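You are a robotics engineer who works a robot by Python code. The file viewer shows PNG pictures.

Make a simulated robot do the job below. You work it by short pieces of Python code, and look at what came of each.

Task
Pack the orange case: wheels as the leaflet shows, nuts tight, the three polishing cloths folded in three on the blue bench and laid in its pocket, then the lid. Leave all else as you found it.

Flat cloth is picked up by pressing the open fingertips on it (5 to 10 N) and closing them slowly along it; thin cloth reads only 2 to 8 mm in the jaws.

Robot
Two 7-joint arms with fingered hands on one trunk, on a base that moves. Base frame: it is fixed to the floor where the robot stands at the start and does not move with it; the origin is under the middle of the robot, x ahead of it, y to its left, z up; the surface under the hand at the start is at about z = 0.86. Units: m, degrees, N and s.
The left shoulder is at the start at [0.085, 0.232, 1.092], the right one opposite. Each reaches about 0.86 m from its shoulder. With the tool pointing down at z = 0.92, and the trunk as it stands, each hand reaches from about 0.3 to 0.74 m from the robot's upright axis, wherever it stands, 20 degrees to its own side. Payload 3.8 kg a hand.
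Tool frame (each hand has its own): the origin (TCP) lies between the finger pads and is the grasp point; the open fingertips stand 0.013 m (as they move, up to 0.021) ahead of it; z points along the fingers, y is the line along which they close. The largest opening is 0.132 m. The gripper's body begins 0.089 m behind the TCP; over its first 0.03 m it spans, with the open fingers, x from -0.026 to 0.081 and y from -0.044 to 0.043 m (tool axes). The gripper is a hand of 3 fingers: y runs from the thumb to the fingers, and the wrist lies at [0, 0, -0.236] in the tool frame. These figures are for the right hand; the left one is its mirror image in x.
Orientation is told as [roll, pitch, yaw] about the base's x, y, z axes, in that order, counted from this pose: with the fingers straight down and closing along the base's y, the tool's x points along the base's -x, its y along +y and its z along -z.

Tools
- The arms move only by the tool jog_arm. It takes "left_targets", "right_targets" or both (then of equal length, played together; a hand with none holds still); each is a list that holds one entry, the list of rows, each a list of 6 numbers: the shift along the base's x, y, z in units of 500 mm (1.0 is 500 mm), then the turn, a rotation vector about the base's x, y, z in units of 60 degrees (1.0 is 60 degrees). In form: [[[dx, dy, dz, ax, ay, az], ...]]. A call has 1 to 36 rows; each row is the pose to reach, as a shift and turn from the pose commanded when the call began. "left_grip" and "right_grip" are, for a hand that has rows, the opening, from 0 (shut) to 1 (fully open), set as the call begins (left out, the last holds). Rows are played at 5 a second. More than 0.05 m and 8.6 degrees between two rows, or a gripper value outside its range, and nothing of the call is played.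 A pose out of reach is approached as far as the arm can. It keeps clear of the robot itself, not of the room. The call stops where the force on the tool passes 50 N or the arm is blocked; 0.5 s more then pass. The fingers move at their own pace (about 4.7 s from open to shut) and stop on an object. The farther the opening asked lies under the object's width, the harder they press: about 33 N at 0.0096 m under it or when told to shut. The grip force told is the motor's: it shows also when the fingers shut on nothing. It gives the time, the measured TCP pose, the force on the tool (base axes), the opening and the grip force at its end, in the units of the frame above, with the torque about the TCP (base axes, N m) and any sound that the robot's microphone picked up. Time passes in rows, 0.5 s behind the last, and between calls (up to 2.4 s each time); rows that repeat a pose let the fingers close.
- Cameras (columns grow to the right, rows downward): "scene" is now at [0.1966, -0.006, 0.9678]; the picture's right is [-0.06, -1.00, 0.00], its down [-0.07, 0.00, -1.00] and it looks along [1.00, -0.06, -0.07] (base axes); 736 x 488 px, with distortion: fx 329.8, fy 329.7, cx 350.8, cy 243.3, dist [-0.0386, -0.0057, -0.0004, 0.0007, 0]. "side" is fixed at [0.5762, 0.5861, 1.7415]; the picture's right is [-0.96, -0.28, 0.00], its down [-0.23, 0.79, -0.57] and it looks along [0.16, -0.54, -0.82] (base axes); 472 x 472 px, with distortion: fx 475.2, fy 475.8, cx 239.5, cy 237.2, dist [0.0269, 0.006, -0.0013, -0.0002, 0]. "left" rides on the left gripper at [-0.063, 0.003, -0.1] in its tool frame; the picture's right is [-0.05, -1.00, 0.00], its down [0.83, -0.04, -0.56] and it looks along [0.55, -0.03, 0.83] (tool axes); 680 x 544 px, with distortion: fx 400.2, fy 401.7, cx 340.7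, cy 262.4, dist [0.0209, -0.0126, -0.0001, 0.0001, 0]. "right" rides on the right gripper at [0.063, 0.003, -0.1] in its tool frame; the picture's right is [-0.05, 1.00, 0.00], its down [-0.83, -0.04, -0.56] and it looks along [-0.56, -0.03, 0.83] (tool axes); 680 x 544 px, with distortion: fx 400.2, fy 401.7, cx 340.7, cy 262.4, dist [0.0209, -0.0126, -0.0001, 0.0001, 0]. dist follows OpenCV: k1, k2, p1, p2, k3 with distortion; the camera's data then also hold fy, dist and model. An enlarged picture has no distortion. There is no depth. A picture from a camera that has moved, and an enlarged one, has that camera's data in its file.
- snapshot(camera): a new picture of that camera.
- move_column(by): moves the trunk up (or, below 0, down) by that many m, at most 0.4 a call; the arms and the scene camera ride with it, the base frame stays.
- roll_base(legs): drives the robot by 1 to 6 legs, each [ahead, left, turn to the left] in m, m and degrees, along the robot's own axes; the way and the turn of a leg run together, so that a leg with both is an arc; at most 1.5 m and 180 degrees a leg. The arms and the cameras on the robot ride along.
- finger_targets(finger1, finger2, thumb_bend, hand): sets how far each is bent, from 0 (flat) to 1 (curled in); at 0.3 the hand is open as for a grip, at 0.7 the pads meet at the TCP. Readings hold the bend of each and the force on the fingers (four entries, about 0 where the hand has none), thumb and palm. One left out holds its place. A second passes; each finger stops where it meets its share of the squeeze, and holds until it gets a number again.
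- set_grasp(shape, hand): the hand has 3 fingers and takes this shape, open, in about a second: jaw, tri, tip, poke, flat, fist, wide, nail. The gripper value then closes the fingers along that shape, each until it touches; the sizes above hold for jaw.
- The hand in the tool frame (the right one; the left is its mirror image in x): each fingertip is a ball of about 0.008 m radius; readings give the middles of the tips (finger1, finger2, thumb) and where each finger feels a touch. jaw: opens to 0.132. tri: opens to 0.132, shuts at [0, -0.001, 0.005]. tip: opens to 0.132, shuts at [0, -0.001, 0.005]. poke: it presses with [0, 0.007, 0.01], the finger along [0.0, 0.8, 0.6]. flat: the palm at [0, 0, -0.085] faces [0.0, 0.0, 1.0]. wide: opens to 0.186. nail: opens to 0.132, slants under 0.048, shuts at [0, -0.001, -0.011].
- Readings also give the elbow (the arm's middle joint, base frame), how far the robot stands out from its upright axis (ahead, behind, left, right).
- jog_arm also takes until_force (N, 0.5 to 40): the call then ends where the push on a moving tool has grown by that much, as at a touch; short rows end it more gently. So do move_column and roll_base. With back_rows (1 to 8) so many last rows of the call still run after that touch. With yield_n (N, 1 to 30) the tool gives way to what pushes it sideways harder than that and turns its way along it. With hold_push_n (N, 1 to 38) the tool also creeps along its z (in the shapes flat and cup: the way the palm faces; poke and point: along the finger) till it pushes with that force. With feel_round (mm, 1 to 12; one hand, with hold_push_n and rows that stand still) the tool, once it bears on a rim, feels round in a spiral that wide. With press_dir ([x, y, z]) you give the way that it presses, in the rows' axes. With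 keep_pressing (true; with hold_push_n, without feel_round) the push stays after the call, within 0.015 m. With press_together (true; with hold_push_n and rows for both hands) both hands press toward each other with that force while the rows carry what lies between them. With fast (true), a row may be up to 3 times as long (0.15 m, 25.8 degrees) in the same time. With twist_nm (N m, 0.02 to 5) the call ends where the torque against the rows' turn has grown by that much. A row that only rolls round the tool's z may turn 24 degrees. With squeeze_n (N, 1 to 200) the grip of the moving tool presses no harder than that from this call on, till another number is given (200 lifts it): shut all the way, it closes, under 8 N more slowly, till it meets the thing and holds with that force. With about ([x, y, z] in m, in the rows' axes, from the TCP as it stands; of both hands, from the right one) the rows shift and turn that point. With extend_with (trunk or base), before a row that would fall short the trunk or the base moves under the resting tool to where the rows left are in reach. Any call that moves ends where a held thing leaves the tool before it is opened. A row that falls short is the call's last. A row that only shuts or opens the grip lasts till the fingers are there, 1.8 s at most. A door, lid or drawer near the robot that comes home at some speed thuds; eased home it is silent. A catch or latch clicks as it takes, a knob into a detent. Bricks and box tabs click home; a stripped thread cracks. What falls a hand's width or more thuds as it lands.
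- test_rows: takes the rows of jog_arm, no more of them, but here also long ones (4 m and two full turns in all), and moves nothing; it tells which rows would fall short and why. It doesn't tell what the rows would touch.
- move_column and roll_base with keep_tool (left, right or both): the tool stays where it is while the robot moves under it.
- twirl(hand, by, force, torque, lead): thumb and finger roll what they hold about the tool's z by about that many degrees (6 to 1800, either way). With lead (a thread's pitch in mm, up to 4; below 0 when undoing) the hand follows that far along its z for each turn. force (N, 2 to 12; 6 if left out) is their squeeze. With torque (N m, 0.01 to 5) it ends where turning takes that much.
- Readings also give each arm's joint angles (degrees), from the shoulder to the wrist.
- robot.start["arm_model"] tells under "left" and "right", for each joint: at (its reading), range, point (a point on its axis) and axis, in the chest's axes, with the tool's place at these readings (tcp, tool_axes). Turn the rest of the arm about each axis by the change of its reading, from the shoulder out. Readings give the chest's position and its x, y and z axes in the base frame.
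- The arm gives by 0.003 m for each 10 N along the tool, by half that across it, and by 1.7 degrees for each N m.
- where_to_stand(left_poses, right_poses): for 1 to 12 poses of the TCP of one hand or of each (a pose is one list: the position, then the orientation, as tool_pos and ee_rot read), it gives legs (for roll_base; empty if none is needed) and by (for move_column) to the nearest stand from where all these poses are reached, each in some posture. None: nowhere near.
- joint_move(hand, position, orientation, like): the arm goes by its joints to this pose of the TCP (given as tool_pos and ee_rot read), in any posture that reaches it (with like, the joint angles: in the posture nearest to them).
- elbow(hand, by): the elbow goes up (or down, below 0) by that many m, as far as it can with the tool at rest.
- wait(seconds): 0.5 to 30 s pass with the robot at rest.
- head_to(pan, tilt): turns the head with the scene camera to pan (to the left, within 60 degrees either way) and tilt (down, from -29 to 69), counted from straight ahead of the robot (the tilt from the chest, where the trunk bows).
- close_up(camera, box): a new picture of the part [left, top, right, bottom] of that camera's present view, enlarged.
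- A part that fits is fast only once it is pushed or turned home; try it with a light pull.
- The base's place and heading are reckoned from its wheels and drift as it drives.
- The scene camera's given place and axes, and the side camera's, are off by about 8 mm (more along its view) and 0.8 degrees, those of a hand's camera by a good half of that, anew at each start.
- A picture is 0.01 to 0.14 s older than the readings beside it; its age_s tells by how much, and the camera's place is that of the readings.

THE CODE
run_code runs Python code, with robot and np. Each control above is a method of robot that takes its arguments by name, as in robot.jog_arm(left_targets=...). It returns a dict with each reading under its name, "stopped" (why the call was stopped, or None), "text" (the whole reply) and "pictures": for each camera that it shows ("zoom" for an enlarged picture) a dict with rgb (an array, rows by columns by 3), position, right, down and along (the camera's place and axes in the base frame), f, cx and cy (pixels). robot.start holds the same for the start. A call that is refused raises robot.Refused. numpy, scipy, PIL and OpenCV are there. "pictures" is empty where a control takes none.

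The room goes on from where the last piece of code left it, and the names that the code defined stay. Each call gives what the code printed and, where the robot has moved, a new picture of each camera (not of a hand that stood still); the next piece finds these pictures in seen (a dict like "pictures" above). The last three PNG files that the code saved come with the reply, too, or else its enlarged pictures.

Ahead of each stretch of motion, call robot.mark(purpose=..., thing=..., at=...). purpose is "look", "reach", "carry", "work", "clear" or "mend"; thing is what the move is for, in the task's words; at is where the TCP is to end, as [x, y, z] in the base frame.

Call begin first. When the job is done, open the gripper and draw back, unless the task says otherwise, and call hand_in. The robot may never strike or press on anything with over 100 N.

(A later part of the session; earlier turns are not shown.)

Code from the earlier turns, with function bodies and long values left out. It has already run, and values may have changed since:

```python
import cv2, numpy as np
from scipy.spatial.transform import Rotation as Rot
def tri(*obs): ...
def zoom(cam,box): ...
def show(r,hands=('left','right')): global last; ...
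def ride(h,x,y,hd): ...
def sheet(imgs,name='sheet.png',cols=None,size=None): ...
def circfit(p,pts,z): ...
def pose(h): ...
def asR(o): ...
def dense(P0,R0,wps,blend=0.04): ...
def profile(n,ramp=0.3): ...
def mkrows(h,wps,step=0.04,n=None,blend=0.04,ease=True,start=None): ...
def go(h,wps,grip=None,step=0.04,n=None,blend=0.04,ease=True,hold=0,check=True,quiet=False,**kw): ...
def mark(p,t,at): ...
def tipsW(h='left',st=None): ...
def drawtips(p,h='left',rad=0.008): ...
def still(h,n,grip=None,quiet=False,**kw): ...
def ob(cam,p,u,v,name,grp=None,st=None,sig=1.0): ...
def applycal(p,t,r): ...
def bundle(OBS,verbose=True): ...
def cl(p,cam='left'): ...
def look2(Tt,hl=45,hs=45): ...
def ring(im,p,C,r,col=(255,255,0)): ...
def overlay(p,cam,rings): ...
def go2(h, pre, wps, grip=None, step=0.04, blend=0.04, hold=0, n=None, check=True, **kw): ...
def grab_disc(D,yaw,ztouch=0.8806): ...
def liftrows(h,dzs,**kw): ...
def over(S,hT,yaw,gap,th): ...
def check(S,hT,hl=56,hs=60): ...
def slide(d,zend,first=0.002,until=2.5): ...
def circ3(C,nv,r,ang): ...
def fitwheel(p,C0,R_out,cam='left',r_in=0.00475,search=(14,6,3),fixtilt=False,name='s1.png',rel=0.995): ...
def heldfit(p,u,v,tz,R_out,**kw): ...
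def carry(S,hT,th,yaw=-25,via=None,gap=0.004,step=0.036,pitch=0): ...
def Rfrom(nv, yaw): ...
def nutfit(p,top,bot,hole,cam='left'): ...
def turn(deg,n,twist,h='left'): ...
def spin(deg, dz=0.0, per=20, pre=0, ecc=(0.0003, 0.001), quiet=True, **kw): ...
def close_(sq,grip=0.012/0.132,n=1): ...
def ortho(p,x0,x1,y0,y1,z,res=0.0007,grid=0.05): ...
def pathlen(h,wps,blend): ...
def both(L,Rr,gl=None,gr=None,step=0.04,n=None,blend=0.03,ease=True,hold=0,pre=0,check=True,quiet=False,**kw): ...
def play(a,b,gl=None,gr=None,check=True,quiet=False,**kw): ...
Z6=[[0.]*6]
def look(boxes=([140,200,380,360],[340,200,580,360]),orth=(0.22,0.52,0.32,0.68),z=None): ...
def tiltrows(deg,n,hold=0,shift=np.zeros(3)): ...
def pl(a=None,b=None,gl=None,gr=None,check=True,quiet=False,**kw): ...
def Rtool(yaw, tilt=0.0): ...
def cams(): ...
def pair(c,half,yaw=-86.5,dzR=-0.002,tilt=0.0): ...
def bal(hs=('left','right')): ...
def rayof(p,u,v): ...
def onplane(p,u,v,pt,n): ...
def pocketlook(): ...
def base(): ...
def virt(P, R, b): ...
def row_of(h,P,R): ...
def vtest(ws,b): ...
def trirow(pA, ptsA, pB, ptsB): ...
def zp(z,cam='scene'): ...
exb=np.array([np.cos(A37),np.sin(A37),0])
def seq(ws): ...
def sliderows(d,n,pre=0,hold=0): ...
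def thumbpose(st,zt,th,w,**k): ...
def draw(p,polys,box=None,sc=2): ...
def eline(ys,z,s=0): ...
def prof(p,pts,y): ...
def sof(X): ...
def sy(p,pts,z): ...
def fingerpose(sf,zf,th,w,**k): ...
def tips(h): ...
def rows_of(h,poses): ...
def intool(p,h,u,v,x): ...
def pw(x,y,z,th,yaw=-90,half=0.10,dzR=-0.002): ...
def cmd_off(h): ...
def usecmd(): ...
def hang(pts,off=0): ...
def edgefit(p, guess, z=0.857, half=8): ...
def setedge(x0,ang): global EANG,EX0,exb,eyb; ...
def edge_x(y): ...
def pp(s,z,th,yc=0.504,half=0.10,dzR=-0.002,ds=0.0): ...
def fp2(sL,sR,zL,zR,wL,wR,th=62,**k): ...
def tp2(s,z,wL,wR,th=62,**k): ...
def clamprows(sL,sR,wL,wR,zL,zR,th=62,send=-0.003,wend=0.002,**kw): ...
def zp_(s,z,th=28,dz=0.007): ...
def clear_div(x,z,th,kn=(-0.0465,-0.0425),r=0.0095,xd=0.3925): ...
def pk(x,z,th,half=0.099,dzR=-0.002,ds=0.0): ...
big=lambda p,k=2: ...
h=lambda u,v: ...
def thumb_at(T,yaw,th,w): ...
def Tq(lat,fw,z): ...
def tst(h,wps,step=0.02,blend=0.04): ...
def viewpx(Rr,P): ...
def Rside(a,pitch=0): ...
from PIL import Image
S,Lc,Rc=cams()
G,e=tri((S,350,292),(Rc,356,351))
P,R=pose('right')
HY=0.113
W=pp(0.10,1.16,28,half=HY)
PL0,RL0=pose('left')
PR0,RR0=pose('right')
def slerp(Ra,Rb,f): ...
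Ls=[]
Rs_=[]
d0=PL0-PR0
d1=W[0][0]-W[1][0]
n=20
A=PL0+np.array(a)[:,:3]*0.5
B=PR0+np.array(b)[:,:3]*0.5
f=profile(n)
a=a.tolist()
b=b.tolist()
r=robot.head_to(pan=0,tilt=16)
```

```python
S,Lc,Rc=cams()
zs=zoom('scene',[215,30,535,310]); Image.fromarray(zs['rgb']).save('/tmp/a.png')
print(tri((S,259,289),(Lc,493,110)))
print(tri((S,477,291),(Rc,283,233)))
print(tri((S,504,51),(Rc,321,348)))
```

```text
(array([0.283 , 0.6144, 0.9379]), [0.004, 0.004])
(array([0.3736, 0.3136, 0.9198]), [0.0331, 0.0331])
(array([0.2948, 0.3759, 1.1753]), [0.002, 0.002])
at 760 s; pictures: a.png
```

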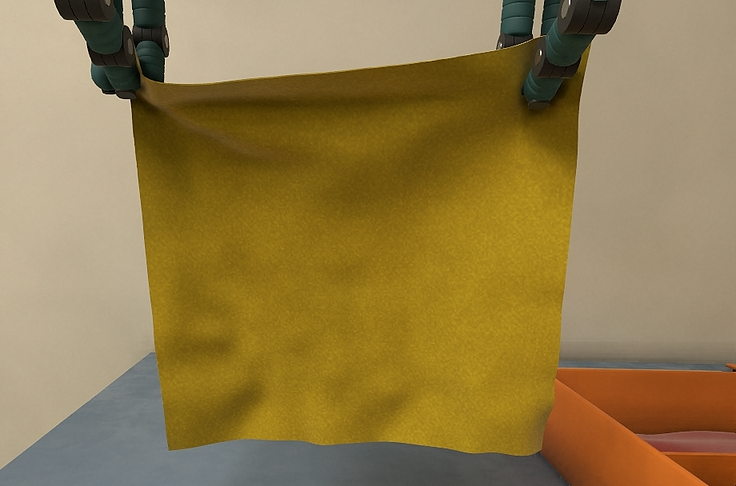

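```python
c0=pp(0.10,1.0,0)[0][0]
for nm,(u,v) in dict(bl=(259,289),bm=(365,287),br=(477,291),tl=(238,80),tm=(365,68),tr=(504,51)).items():
    X=onplane(S,u,v,c0,exb);print(nm,np.round(X,4))
# bench edge from hand cams
def fit(pts):
    k=np.polyfit(pts[:,1],pts[:,0],1);return k
gl_=[(int(680-(v-0)*(680-552)/293+0.0),v) for v in (30,70,110,150,190)]
Image.fromarray(Lc['rgb']).save('/tmp/b.png')
eL=edgefit(Lc,[(665,30),(648,70),(631,110),(614,150),(597,190),(562,270)],half=10);print(eL,[round(float(sof(x)),4) for x in eL])
eR=edgefit(Rc,[(12,40),(27,80),(44,120),(60,160),(77,200),(94,240)],half=10);print(eR,[round(float(sof(x)),4) for x in eR])
print(sy(S,[(100,403),(300,412),(500,414),(650,407)],0.857))
```

```text
bl [0.2896 0.6126 0.9348]
bm [0.2987 0.4946 0.9385]
br [0.3085 0.3675 0.9345]
tl [0.289  0.6211 1.149 ]
tm [0.2982 0.5008 1.1613]
tr [0.3083 0.3694 1.1804]
[[0.1949 0.5589 0.857 ]
 [0.1931 0.5846 0.857 ]
 [0.1911 0.6129 0.857 ]
 [0.1893 0.6444 0.857 ]
 [0.1866 0.6794 0.857 ]
 [0.1826 0.7646 0.857 ]] [0.0015, 0.0016, 0.0018, 0.0024, 0.0024, 0.005]
[[0.2056 0.4364 0.857 ]
 [0.2074 0.4105 0.857 ]
 [0.2097 0.382  0.857 ]
 [0.2124 0.3501 0.857 ]
 [0.2153 0.3144 0.857 ]
 [0.2186 0.2741 0.857 ]] [0.0027, 0.0025, 0.0027, 0.0028, 0.003, 0.0032]
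[(0.007, 0.737), (0.002, 0.549), (-0.001, 0.367), (0.0, 0.217)]
at 760 s; pictures: b.png
```

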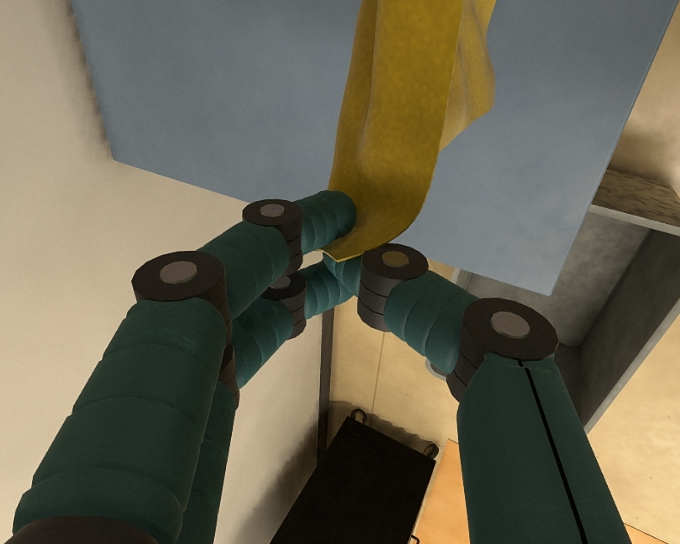

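```python
setedge(0.200,4.4); HY=0.115
ws=[pp(s,z,28,half=HY,dzR=-0.001) for s,z in [(0.10,1.099),(0.088,1.080),(0.04,1.044),(0.003,1.012)]]
mark('work','yellow polishing cloth (fold in three)',ws[-1][1][0])
r=both(*seq(ws),step=0.018,blend=0.015,hold=1)
```

```text
t 763.6 stopped: None
left pos [0.1945, 0.6188, 1.0117] rot [27.7, -0.1, -85.5] F [-2.0, -1.6, 1.5] T [0.09, -0.17, 0.05] gap 0.0 gf 15.9
   q [137.7, 50.7, -125.5, 125.8, -101.3, 47.3, -76.5] elb [-0.008, 0.8199, 1.4131] ff [0.1, 0.1, 0.0, 0.0, 0.0, 0.0] tips [[-0.0121, 0.003, 0.0069], [0.0115, 0.0008, 0.0035], [0.0003, -0.0048, 0.0041]]
right pos [0.2118, 0.3897, 1.0103] rot [27.8, 0.1, -85.6] F [0.3, 0.9, 0.2] T [-0.01, 0.07, -0.03] gap 0.0 gf 14.8
   q [100.8, 60.5, -82.3, 126.9, 70.4, -78.8, 91.6] elb [0.0751, 0.087, 1.2698] ff [0.0, 0.1, 0.1, 0.0, 0.0, 0.0] tips [[0.012, 0.0037, 0.005], [-0.0117, 0.0035, 0.0049], [-0.0005, -0.0056, 0.0033]]
base [-0.2447, 0.4811, 4.0] chest [-0.2573, 0.4771, 1.1804] [0.9877, 0.0672, -0.1413] travel [-0.478, 0.004]
  >> left joints allow a turn about the tool's z of: [100.0, -250.0]
  >> right joints allow a turn about the tool's z of: [100.0, -270.0]
at 764 s; pictures: scene, right, left, side
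```

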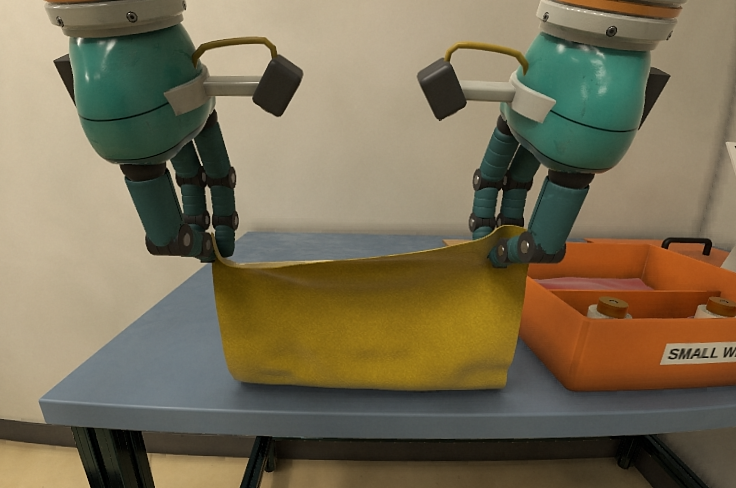

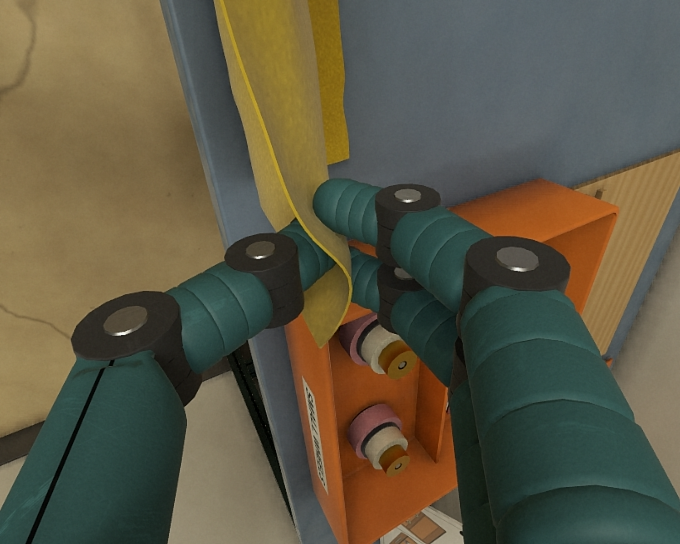

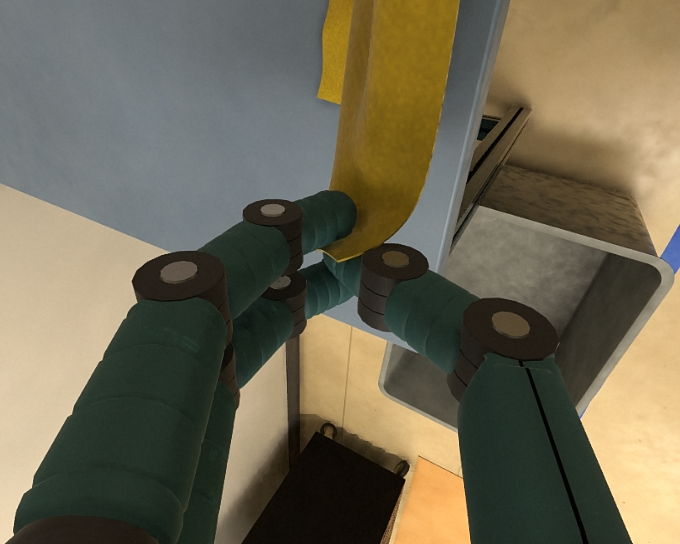

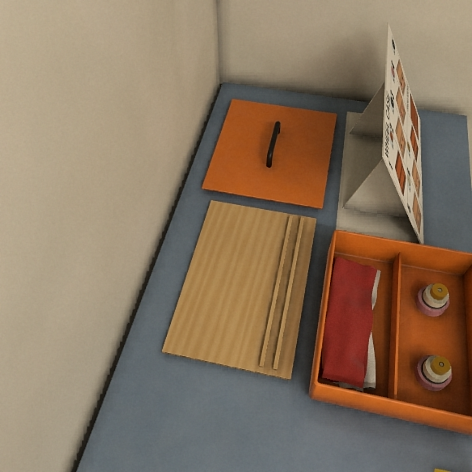

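```python
S,Lc,Rc=cams()
print('L hem',sy(Lc,[(318,97),(324,30)],0.859),'R hem',sy(Rc,[(349,158),(343,60),(336,5)],0.859))
print('front',sy(S,[(243,383),(370,389),(505,388)],0.858))
```

```text
L hem [(0.099, 0.615), (0.095, 0.576)] R hem [(0.092, 0.363), (0.091, 0.425), (0.088, 0.453)]
front [(0.036, 0.614), (0.029, 0.486), (0.029, 0.35)]
at 764 s; pictures: none, as the robot has not moved
```

```python
ws=[pp(s,z,28,half=HY,dzR=-0.001) for s,z in [(0.023,0.994),(0.061,0.967),(0.091,0.952),(0.118,0.931)]]
mark('work','yellow polishing cloth (fold in three)',ws[-1][1][0])
r=both(*seq(ws),step=0.016,blend=0.012,hold=1)
```

```text
t 766.6 stopped: None
left pos [0.308, 0.6277, 0.9309] rot [28.3, -0.1, -85.7] F [-2.0, -2.0, 1.4] T [0.07, -0.2, 0.04] gap 0.0 gf 15.7
   q [121.8, 41.2, -126.9, 100.3, -102.6, 39.4, -87.5] elb [0.0531, 0.7939, 1.3349] ff [0.0, 0.0, 0.1, 0.1, 0.1, 0.0] tips [[-0.0121, 0.003, 0.0069], [0.0115, 0.0008, 0.0035], [0.0003, -0.0048, 0.0041]]
right pos [0.3261, 0.3983, 0.93] rot [28.1, 0.1, -85.6] F [0.2, 1.2, 0.0] T [0.02, 0.04, -0.02] gap 0.0 gf 15.0
   q [93.8, 50.6, -88.1, 100.7, 64.0, -65.9, 78.3] elb [0.1021, 0.1239, 1.218] ff [0.0, 0.0, 0.1, 0.0, 0.0, 0.0] tips [[0.012, 0.0037, 0.005], [-0.0117, 0.0035, 0.0049], [-0.0005, -0.0056, 0.0033]]
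base [-0.2447, 0.4811, 4.0] chest [-0.2569, 0.4771, 1.18] [0.9873, 0.0671, -0.1438] travel [-0.478, 0.004]
  >> left joints allow a turn about the tool's z of: [80.0, -270.0]
  >> right joints allow a turn about the tool's z of: [170.0, -260.0]
at 767 s; pictures: scene, right, left, side
```

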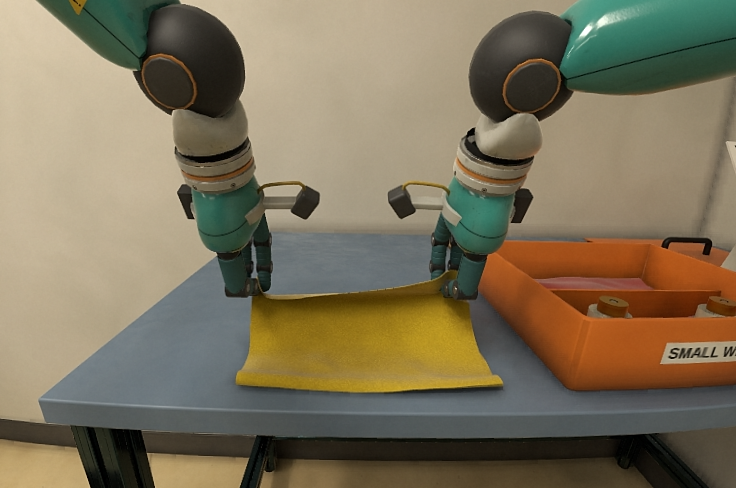

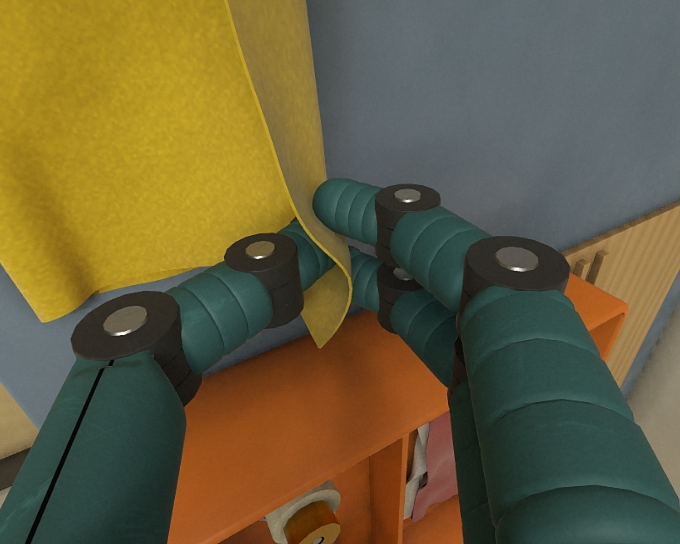

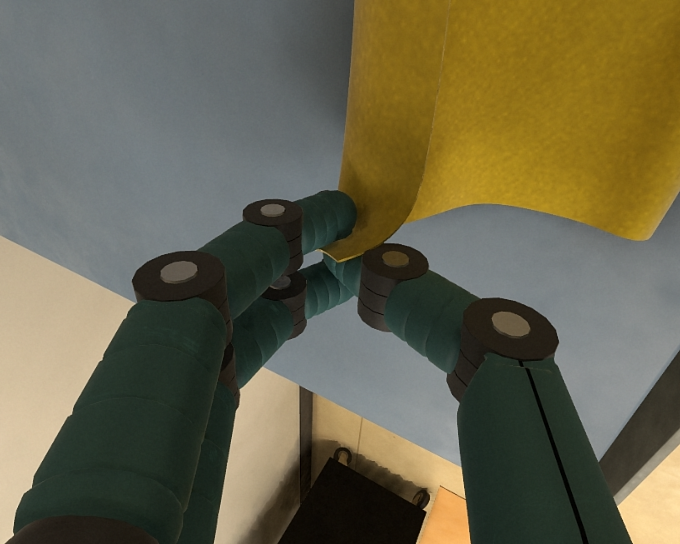

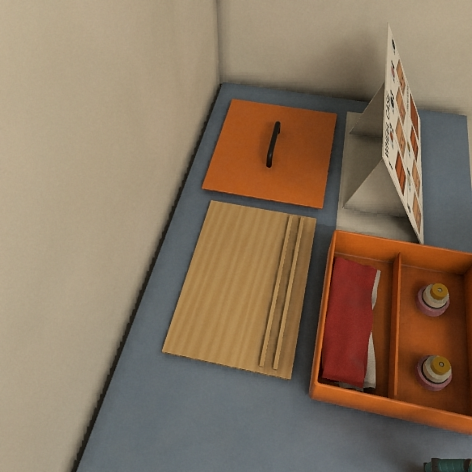

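```python
S,Lc,Rc=cams()
print('L fold',sy(Lc,[(648,238),(675,198)],0.863),'R fold',sy(Rc,[(42,321),(3,262)],0.863))
print('front',sy(S,[(237,384),(370,392),(503,387)],0.858))
print(tri((S,237,380),(Lc,648,238)),tri((S,502,383),(Rc,42,321)))
print('left edge',sy(Lc,[(600,230),(540,213),(490,204),(440,209)],0.864))
zs=zoom('scene',[215,240,535,420]); Image.fromarray(zs['rgb']).save('/tmp/a.png')
```

```text
L fold [(0.028, 0.62), (0.027, 0.604)] R fold [(0.025, 0.354), (0.024, 0.382)]
front [(0.034, 0.619), (0.024, 0.486), (0.03, 0.352)]
(array([0.2203, 0.6172, 0.8667]), [0.0012, 0.0012]) (array([0.2372, 0.356 , 0.8656]), [0.0001, 0.0001])
left edge [(0.043, 0.622), (0.064, 0.622), (0.082, 0.624), (0.102, 0.633)]
at 767 s; pictures: a.png
```

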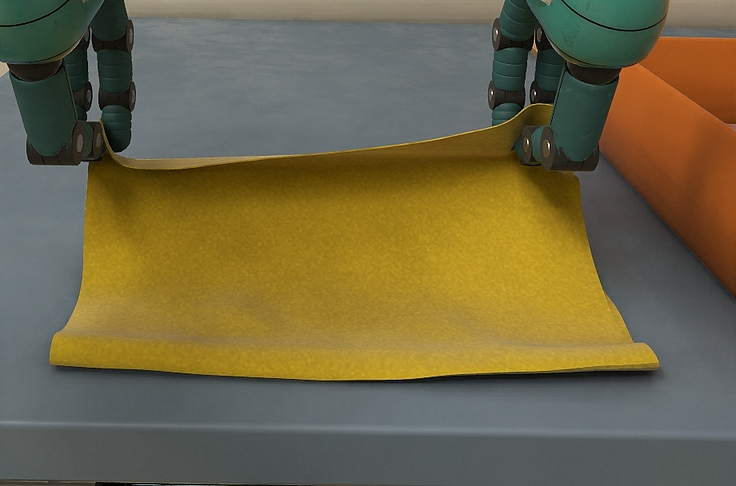

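```python
ws=[pp(s,z,th,half=HY,dzR=-0.001) for s,z,th in [(0.099,0.920,32),(0.071,0.901,41),(0.049,0.888,48)]]
mark('work','yellow polishing cloth (fold in three)',ws[-1][1][0])
r=both(*seq(ws),step=0.014,blend=0.012,hold=1)
```

```text
t 769.2 stopped: None
left pos [0.2402, 0.6225, 0.8881] rot [47.9, 0.2, -85.6] F [-3.2, -2.0, 1.5] T [0.09, -0.15, 0.11] gap 0.0 gf 16.2
   q [109.3, 39.9, -124.5, 122.5, -152.4, 68.3, -45.0] elb [0.0711, 0.807, 1.2699] ff [0.1, 0.0, 0.1, 0.0, 0.1, 0.0] tips [[-0.0121, 0.003, 0.0069], [0.0115, 0.0008, 0.0035], [0.0003, -0.0048, 0.0041]]
right pos [0.257, 0.3932, 0.8877] rot [48.1, 0.2, -85.7] F [0.2, 0.9, 0.2] T [0.0, 0.06, -0.02] gap 0.0 gf 15.4
   q [83.0, 50.8, -95.3, 123.7, 21.8, -78.4, 108.5] elb [0.0921, 0.1042, 1.1618] ff [0.1, 0.1, 0.1, 0.0, 0.0, 0.0] tips [[0.0123, 0.0036, 0.0036], [-0.0117, 0.0035, 0.0049], [-0.0005, -0.0056, 0.0033]]
base [-0.2447, 0.4811, 4.0] chest [-0.2577, 0.4771, 1.1806] [0.9879, 0.0672, -0.1397] travel [-0.478, 0.004]
  >> left joints allow a turn about the tool's z of: [150.0, -260.0]
  >> right joints allow a turn about the tool's z of: [160.0, -330.0]
at 769 s; pictures: scene, right, left, side
```

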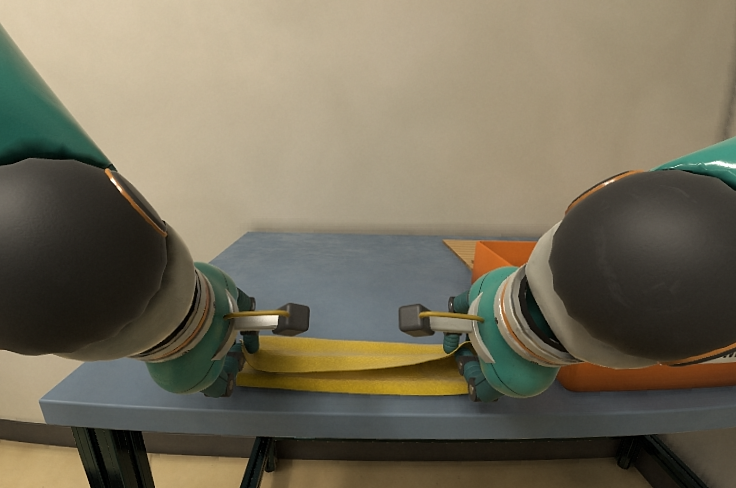

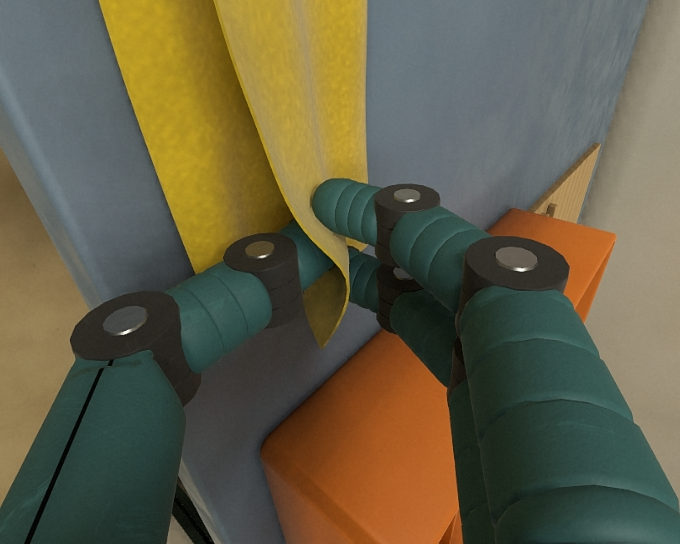

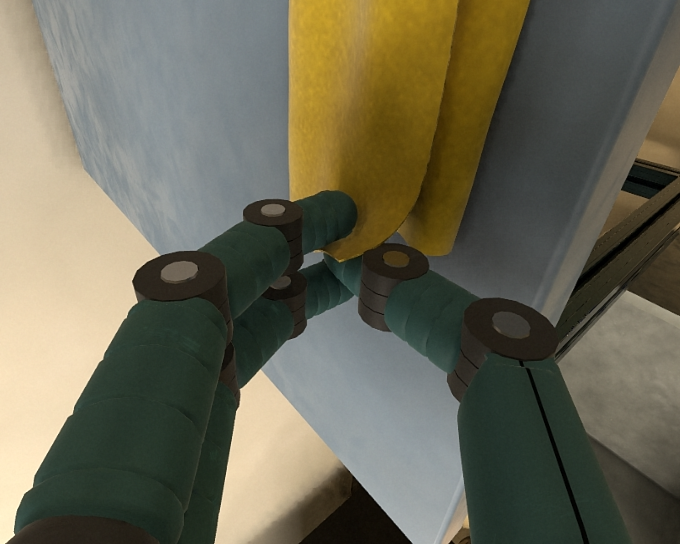

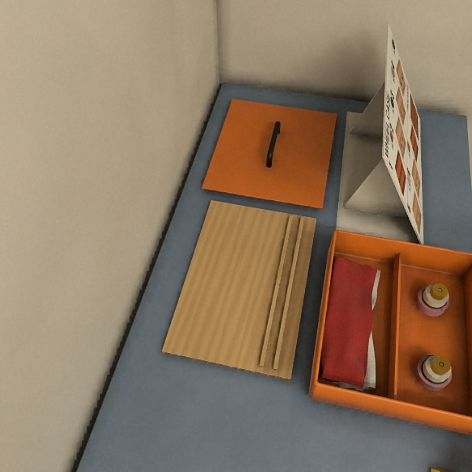

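```python
S,Lc,Rc=cams()
print('far L',sy(Lc,[(290,20),(289,100),(290,190)],0.870),'far R',sy(Rc,[(367,20),(366,100),(367,170)],0.870))
print('near L',sy(Lc,[(523,20),(490,130),(452,252)],0.864),'near R',sy(Rc,[(104,20),(144,140),(193,272)],0.864))
print('top edge',tri((S,340,373),(Lc,458,10)),tri((S,420,362),(Rc,215,5)))
X,e=tri((Rc,324,346),(S,486,345));print(X,e)
for h in ('left','right'): print(tips(h))
```

```text
far L [(0.095, 0.566), (0.097, 0.591), (0.098, 0.626)] far R [(0.092, 0.451), (0.091, 0.428), (0.091, 0.403)]
near L [(0.019, 0.555), (0.021, 0.579), (0.023, 0.616)] near R [(0.016, 0.451), (0.017, 0.427), (0.018, 0.389)]
top edge (array([0.2207, 0.5348, 0.882 ]), [0.0196, 0.0196]) (array([0.2169, 0.4475, 0.9043]), [0.0055, 0.0055])
[0.2391 0.377  0.9061] [0.0016, 0.0016]
[(0.0566, 0.8857), (0.0526, 0.8864), (0.0493, 0.8818)]
[(0.0537, 0.888), (0.0546, 0.887), (0.0474, 0.8813)]
at 769 s; pictures: none, as the robot has not moved
```

```python
mark('clear','yellow polishing cloth',pp(0.02,0.90,48,half=HY)[1][0])
ws=[pp(0.047,0.894,48,half=HY,dzR=-0.001)]
r=both(*seq(ws),gl=0.026/0.132,gr=0.026/0.132,n=5,hold=1,quiet=True)
ws=[pp(0.016,0.897,48,half=HY,dzR=-0.001),pp(0.004,0.915,38,half=HY-0.003,yc=0.50),pp(0.025,0.945,15,half=0.104,yc=0.492),pp(0.058,0.945,0,half=0.0994,yc=0.488)]
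r=both(*seq(ws),step=0.022,blend=0.012,hold=1)
```

```text
stopped None [0.2378, 0.6226, 0.8942] [0.2563, 0.3925, 0.8922] [-3.2, -0.9, 1.2] [0.3, 0.0, 0.4]
t 775.5 stopped: None
left pos [0.2505, 0.5919, 0.9452] rot [0.3, 0.1, -85.4] F [-0.2, -0.2, 0.7] T [0.02, -0.05, 0.01] gap 0.027 gf 0.1
   q [115.2, 39.6, -111.7, 85.1, -63.1, 62.6, -122.4] elb [0.0651, 0.791, 1.306] ff [0.0, 0.0, 0.0, 0.1, 0.0, 0.0] tips [[-0.0116, 0.021, 0.0048], [0.0118, 0.0215, 0.0055], [0.0001, -0.0223, 0.0041]]
right pos [0.2662, 0.3938, 0.9433] rot [0.0, 0.3, -85.5] F [0.2, 0.0, 0.0] T [0.01, 0.02, -0.02] gap 0.0275 gf 0.1
   q [95.2, 47.3, -83.0, 87.7, 96.4, -80.7, 58.8] elb [0.1079, 0.143, 1.2239] ff [0.0, 0.1, 0.1, 0.0, 0.1, 0.1] tips [[0.0125, 0.0212, 0.0049], [-0.0122, 0.0221, 0.005], [-0.0004, -0.0227, 0.0044]]
base [-0.2447, 0.4811, 4.0] chest [-0.2576, 0.477, 1.1805] [0.9878, 0.0672, -0.1403] travel [-0.478, 0.004]
  >> left joints allow a turn about the tool's z of: [50.0, -320.0]
  >> right joints allow a turn about the tool's z of: [110.0, -230.0]
at 775 s; pictures: scene, right, left, side
```

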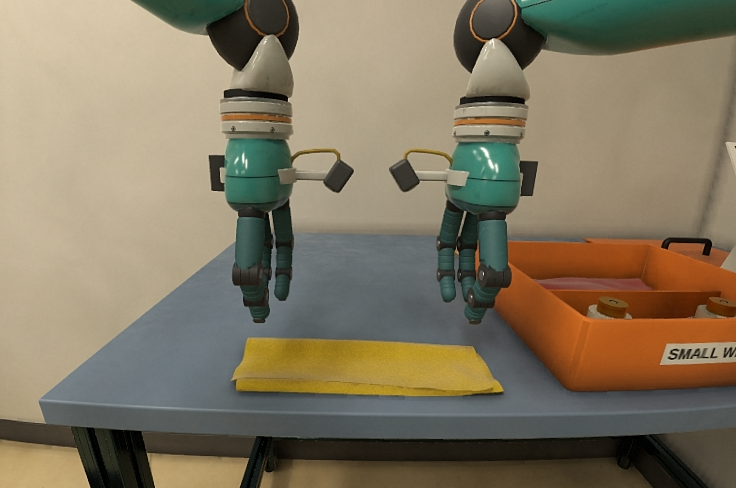

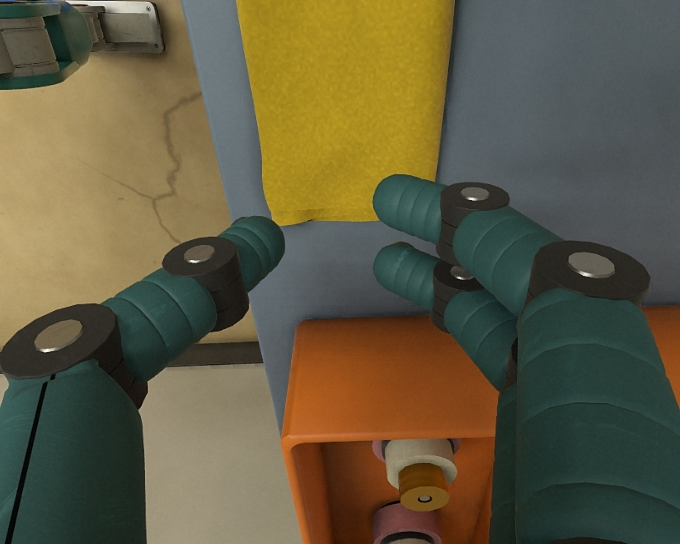

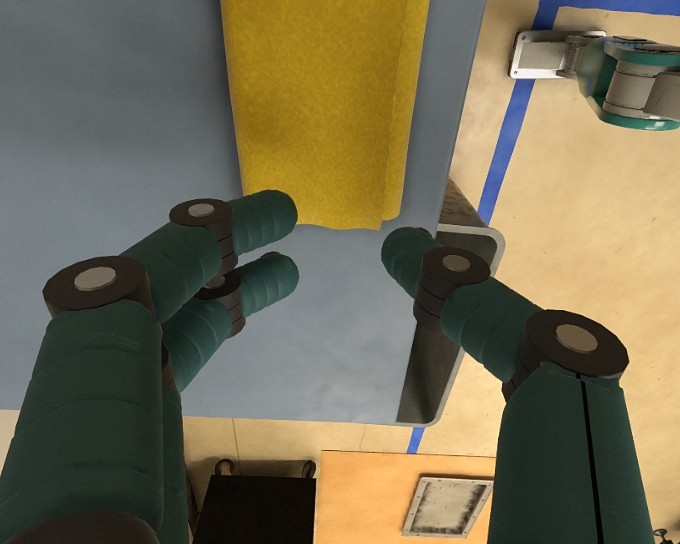

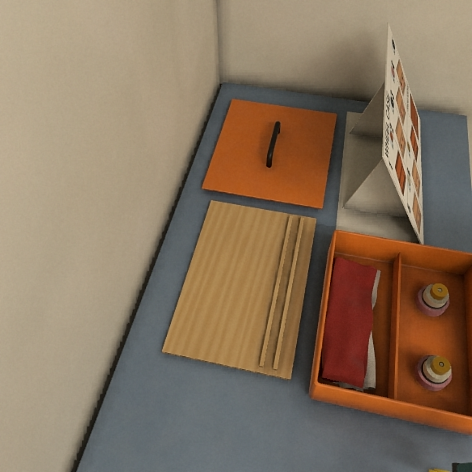

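```python
S,Lc,Rc=cams()
print('L near',sy(Lc,[(428,5),(412,120),(398,215)],0.864),'L top edge',sy(Lc,[(406,5),(391,120),(380,228)],0.872),'L far',sy(Lc,[(221,5),(232,110),(243,190)],0.868),'end',sy(Lc,[(300,224),(350,229)],0.866))
print('R near',sy(Rc,[(238,5),(255,120),(270,215)],0.868),'R far',sy(Rc,[(454,5),(445,90),(437,175)],0.868),'end',sy(Rc,[(290,224),(370,221)],0.86))
eL=edgefit(Lc,[(481,20),(470,80),(457,130),(447,180)],half=8);print([round(float(sof(x)),4) for x in eL])
eR=edgefit(Rc,[(185,20),(198,80),(211,140),(224,190)],half=8);print([round(float(sof(x)),4) for x in eR])
zs=zoom('scene',[215,280,535,420]); Image.fromarray(zs['rgb']).save('/tmp/a.png')
```

```text
L near [(0.024, 0.523), (0.024, 0.566), (0.024, 0.614)] L top edge [(0.034, 0.524), (0.035, 0.566), (0.034, 0.618)] L far [(0.104, 0.533), (0.104, 0.571), (0.103, 0.608)] end [(0.075, 0.624), (0.049, 0.624)]
R near [(0.026, 0.452), (0.025, 0.411), (0.025, 0.366)] R far [(0.106, 0.454), (0.105, 0.425), (0.105, 0.388)] end [(0.032, 0.357), (0.074, 0.36)]
[0.0, 0.0003, 0.0005, -0.002]
[0.0007, 0.0005, 0.0006, 0.0009]
at 775 s; pictures: a.png
```

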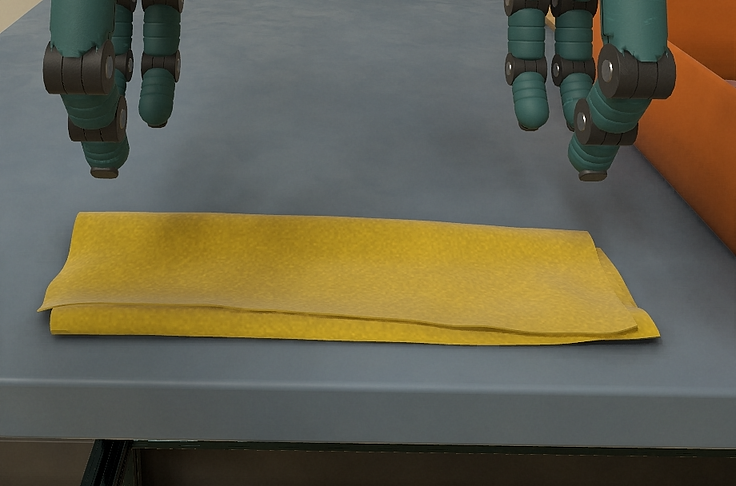

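```python
YC=0.4865
W=pp(0.064,0.886,0,half=0.0994,yc=YC)
mark('reach','yellow polishing cloth (folded)',W[1][0])
r=both(*seq([W]),step=0.018,quiet=True)
mark('carry','yellow polishing cloth (slide to the bench edge to pick up)',pp(0.027,0.878,0,half=0.0994,yc=YC)[1][0])
rows=sliderows(-exb*0.038,9,pre=7,hold=1)
r=play(rows,rows,hold_push_n=4.5)
print(tips('left'),tips('right'))
```

```text
stopped None [0.2574, 0.59, 0.8853] [0.2721, 0.3918, 0.884] [-0.1, -0.2, 0.9] [0.3, 0.0, 0.1]
t 780.7 stopped: None
left pos [0.2198, 0.5871, 0.873] rot [-0.2, -0.3, -85.4] F [0.6, -0.4, 3.1] T [0.06, -0.03, 0.0] gap 0.027 gf 0.1
   q [109.9, 37.7, -114.3, 90.8, -70.2, 54.4, -114.9] elb [0.0749, 0.791, 1.2741] ff [0.1, 0.0, 0.1, 0.0, 0.0, 0.0] tips [[-0.0116, 0.021, 0.0048], [0.0118, 0.0215, 0.0055], [0.0001, -0.0223, 0.0041]]
right pos [0.2351, 0.3896, 0.8704] rot [0.1, -0.1, -85.5] F [1.3, 0.6, 4.2] T [-0.06, -0.02, 0.0] gap 0.0253 gf 0.0
   q [89.2, 47.3, -86.7, 94.2, 89.3, -74.0, 64.8] elb [0.106, 0.133, 1.189] ff [0.0, 0.0, 0.0, 0.0, 0.0, 0.0] tips [[0.0125, 0.0212, 0.0049], [-0.012, 0.0208, 0.0063], [-0.0004, -0.0227, 0.0044]]
base [-0.2447, 0.4811, 4.0] chest [-0.2575, 0.4771, 1.1803] [0.9876, 0.0672, -0.1417] travel [-0.478, 0.004]
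  >> left joints allow a turn about the tool's z of: [60.0, -310.0]
  >> right joints allow a turn about the tool's z of: [100.0, -230.0]
[(0.0474, 0.8682), (0.0479, 0.8674), (0.0041, 0.869)] [(0.0477, 0.8655), (0.0474, 0.8642), (0.0038, 0.866)]
at 781 s; pictures: scene, right, left, side
```

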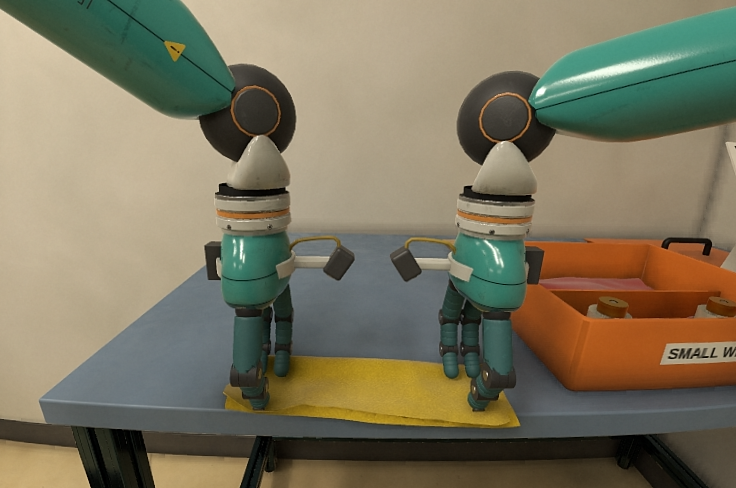

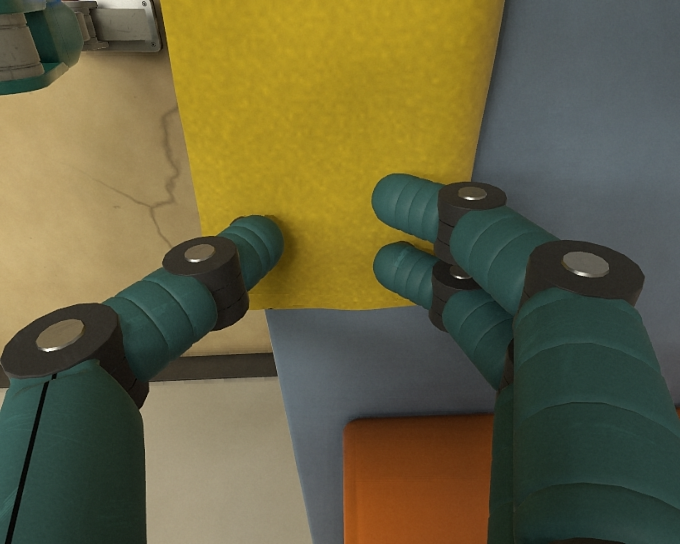

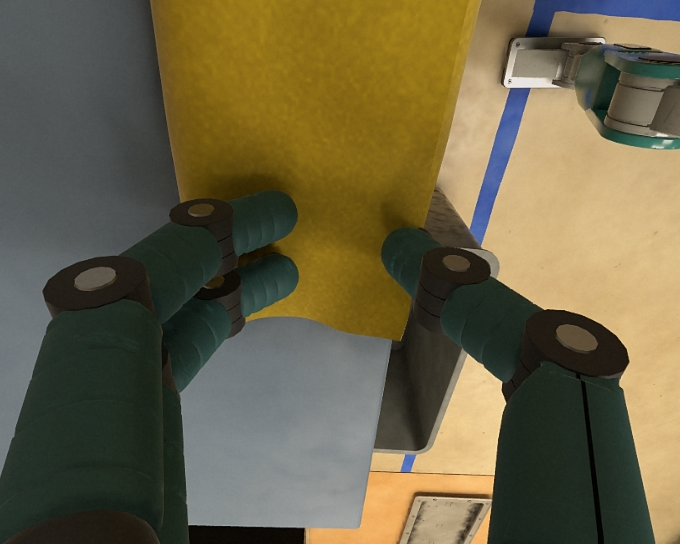

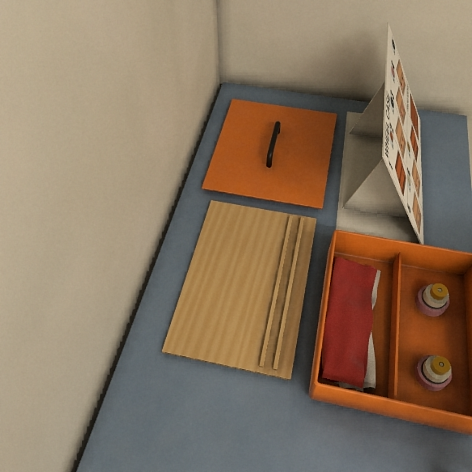

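```python
S,Lc,Rc=cams()
print('L near',sy(Lc,[(479,5),(455,110),(436,185)],0.863),'L top edge',sy(Lc,[(468,5),(440,130),(402,338)],0.869),'L far',sy(Lc,[(151,5),(165,110),(178,190)],0.866))
print('R near',sy(Rc,[(162,5),(181,120),(200,220)],0.864),'R far',sy(Rc,[(503,5),(488,90),(474,175)],0.866),'end',sy(Rc,[(260,309),(400,307)],0.86))
print('edge L',sy(Lc,[(390,345),(374,450),(361,520)],0.856),'R',sy(Rc,[(267,315),(289,430),(311,535)],0.856))
import IPython
```

```text
L near [(-0.006, 0.517), (-0.006, 0.542), (-0.004, 0.564)] L top edge [(-0.002, 0.518), (-0.001, 0.546), (-0.001, 0.622)] L far [(0.072, 0.527), (0.073, 0.551), (0.074, 0.573)]
R near [(-0.007, 0.449), (-0.01, 0.423), (-0.012, 0.394)] R far [(0.069, 0.451), (0.069, 0.433), (0.068, 0.411)] end [(-0.001, 0.356), (0.05, 0.358)]
edge L [(0.001, 0.638), (0.001, 0.713), (0.002, 0.787)] R [(-0.0, 0.349), (-0.0, 0.276), (0.0, 0.166)]
Traceback (most recent call last):
  File "code288", line 5, in <module>
    import IPython
ModuleNotFoundError: No module named 'IPython'
at 781 s; pictures: none, as the robot has not moved
```

```python
usecmd()
K=dict(yc=YC,half=0.0994)
sL,sR,wL,wR=0.021,0.014,0.057,0.044
mark('reach','yellow polishing cloth (folded, at the bench edge)',fp2(sL,sR,0.881,0.881,wL,wR,**K)[1][0])
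r=both(*seq([pp(0.025,0.895,2,**K)]),n=3,quiet=True)
ws=[pp(-0.002,0.910,22,**K),tp2(-0.042,0.86,wL,wR,52,**K),tp2(-0.038,0.835,wL,wR,62,**K),fp2(sL-0.012,sR-0.012,0.886,0.886,wL,wR,**K),fp2(sL,sR,0.881,0.881,wL,wR,**K)]
r=both(*seq(ws),gl=wL/0.132,gr=wR/0.132,step=0.025,blend=0.012,hold=1)
print(tips('left'),tips('right'))
```

```text
cmd offsets {'left': array([-0.0005, -0.    , -0.0008]), 'right': array([-0.0005, -0.0001, -0.0012])}
stopped None [0.2185, 0.5873, 0.8944] [0.2337, 0.3888, 0.8923] [-0.2, -0.4, 1.0] [0.4, -0.2, 0.1]
t 786.2 stopped: None
left pos [0.193, 0.5863, 0.8507] rot [61.7, 0.0, -85.5] F [-4.5, -0.8, 1.9] T [0.0, -0.05, 0.07] gap 0.0568 gf 0.0
   q [104.5, 18.4, -133.1, 122.4, -160.7, 92.9, -23.0] elb [0.0931, 0.7052, 1.2069] ff [0.1, 0.0, 0.0, 0.1, 0.0, 0.1] tips [[-0.0121, 0.0357, 0.0051], [0.0126, 0.0365, 0.0054], [0.0003, -0.0378, 0.0036]]
right pos [0.2045, 0.3872, 0.8569] rot [62.1, -0.2, -85.4] F [0.2, 0.1, 0.5] T [-0.03, 0.07, -0.04] gap 0.042 gf 0.0
   q [75.3, 44.2, -107.3, 128.7, -5.5, -95.5, 120.1] elb [0.088, 0.121, 1.1039] ff [0.1, 0.0, 0.1, 0.1, 0.1, 0.1] tips [[0.0121, 0.0289, 0.0068], [-0.0121, 0.029, 0.0057], [0.0002, -0.0308, 0.0039]]
base [-0.2447, 0.4811, 4.0] chest [-0.2572, 0.4772, 1.1804] [0.9876, 0.0671, -0.1417] travel [-0.478, 0.004]
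  >> left joints allow a turn about the tool's z of: [170.0, -200.0]
  >> right joints allow a turn about the tool's z of: [150.0, -340.0]
[(0.0211, 0.8797), (0.0217, 0.8803), (-0.0151, 0.8157)] [(0.0153, 0.8792), (0.0145, 0.8799), (-0.0151, 0.8279)]
at 786 s; pictures: scene, right, left, side
```

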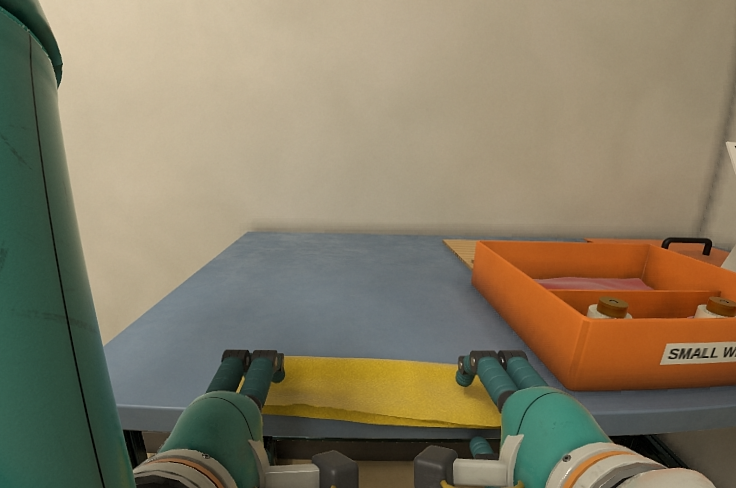

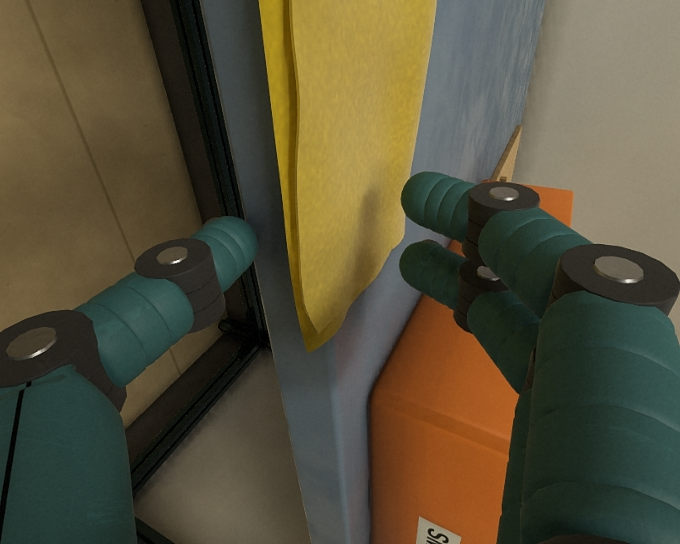

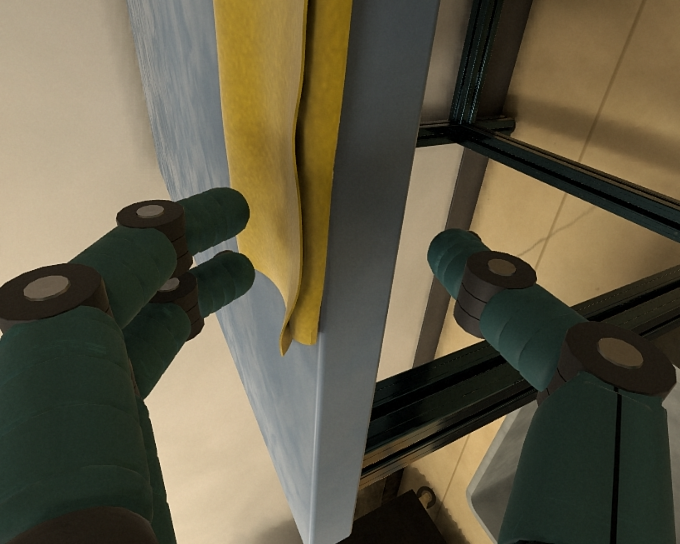

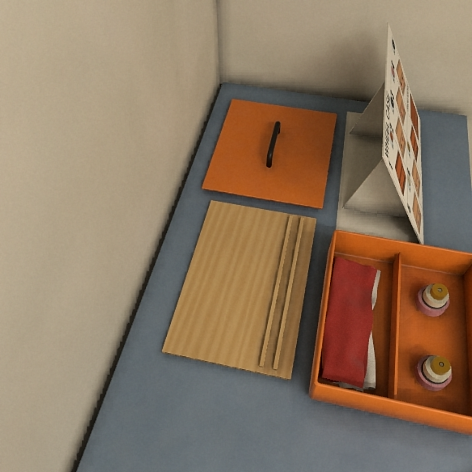

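```python
S,Lc,Rc=cams()
print('corner L',tri((Lc,317,344),(S,236,412)) , 'near L',sy(Lc,[(351,10),(333,200),(318,343)],0.859),'near R',sy(Rc,[(260,10),(283,200),(307,350)],0.859))
W=fp2(sL,sR,0.8640,0.8628,wL,wR,**K)
mark('reach','yellow polishing cloth (folded, at the bench edge)',W[1][0])
r=both(*seq([W]),n=5,hold=2)
print(tips('left'),tips('right'))
```

```text
corner L (array([0.1767, 0.6013, 0.8666]), [0.0026, 0.0026]) near L [(-0.017, 0.52), (-0.013, 0.56), (-0.006, 0.615)] near R [(-0.023, 0.446), (-0.024, 0.41), (-0.022, 0.361)]
t 787.9 stopped: None
left pos [0.1932, 0.585, 0.835] rot [62.3, -0.1, -85.5] F [-4.6, -0.9, 2.6] T [0.03, -0.05, 0.1] gap 0.057 gf 0.0
   q [102.1, 16.7, -134.1, 119.7, -161.9, 93.4, -22.4] elb [0.0931, 0.6998, 1.191] ff [0.0, 0.1, 0.0, 0.0, 0.0, 0.1] tips [[-0.0121, 0.0357, 0.0051], [0.0122, 0.0365, 0.0052], [0.0003, -0.0378, 0.0036]]
right pos [0.2037, 0.3869, 0.8389] rot [62.1, -0.1, -85.4] F [0.6, 0.1, 1.8] T [-0.04, 0.07, -0.04] gap 0.0445 gf 0.2
   q [73.9, 42.9, -108.8, 126.0, -7.3, -94.6, 121.5] elb [0.0859, 0.124, 1.093] ff [0.0, 0.0, 0.0, 0.0, 0.0, 0.0] tips [[0.0124, 0.0315, 0.0043], [-0.012, 0.0307, 0.0053], [0.0002, -0.0308, 0.0039]]
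base [-0.2447, 0.4811, 4.0] chest [-0.2574, 0.4771, 1.1804] [0.9877, 0.0672, -0.1415] travel [-0.478, 0.004]
  >> left joints allow a turn about the tool's z of: [170.0, -200.0]
  >> right joints allow a turn about the tool's z of: [150.0, -340.0]
[(0.0209, 0.8643), (0.0213, 0.8649), (-0.0146, 0.7999)] [(0.0135, 0.8647), (0.0141, 0.8636), (-0.016, 0.8099)]
at 788 s; pictures: scene, right, left, side
```

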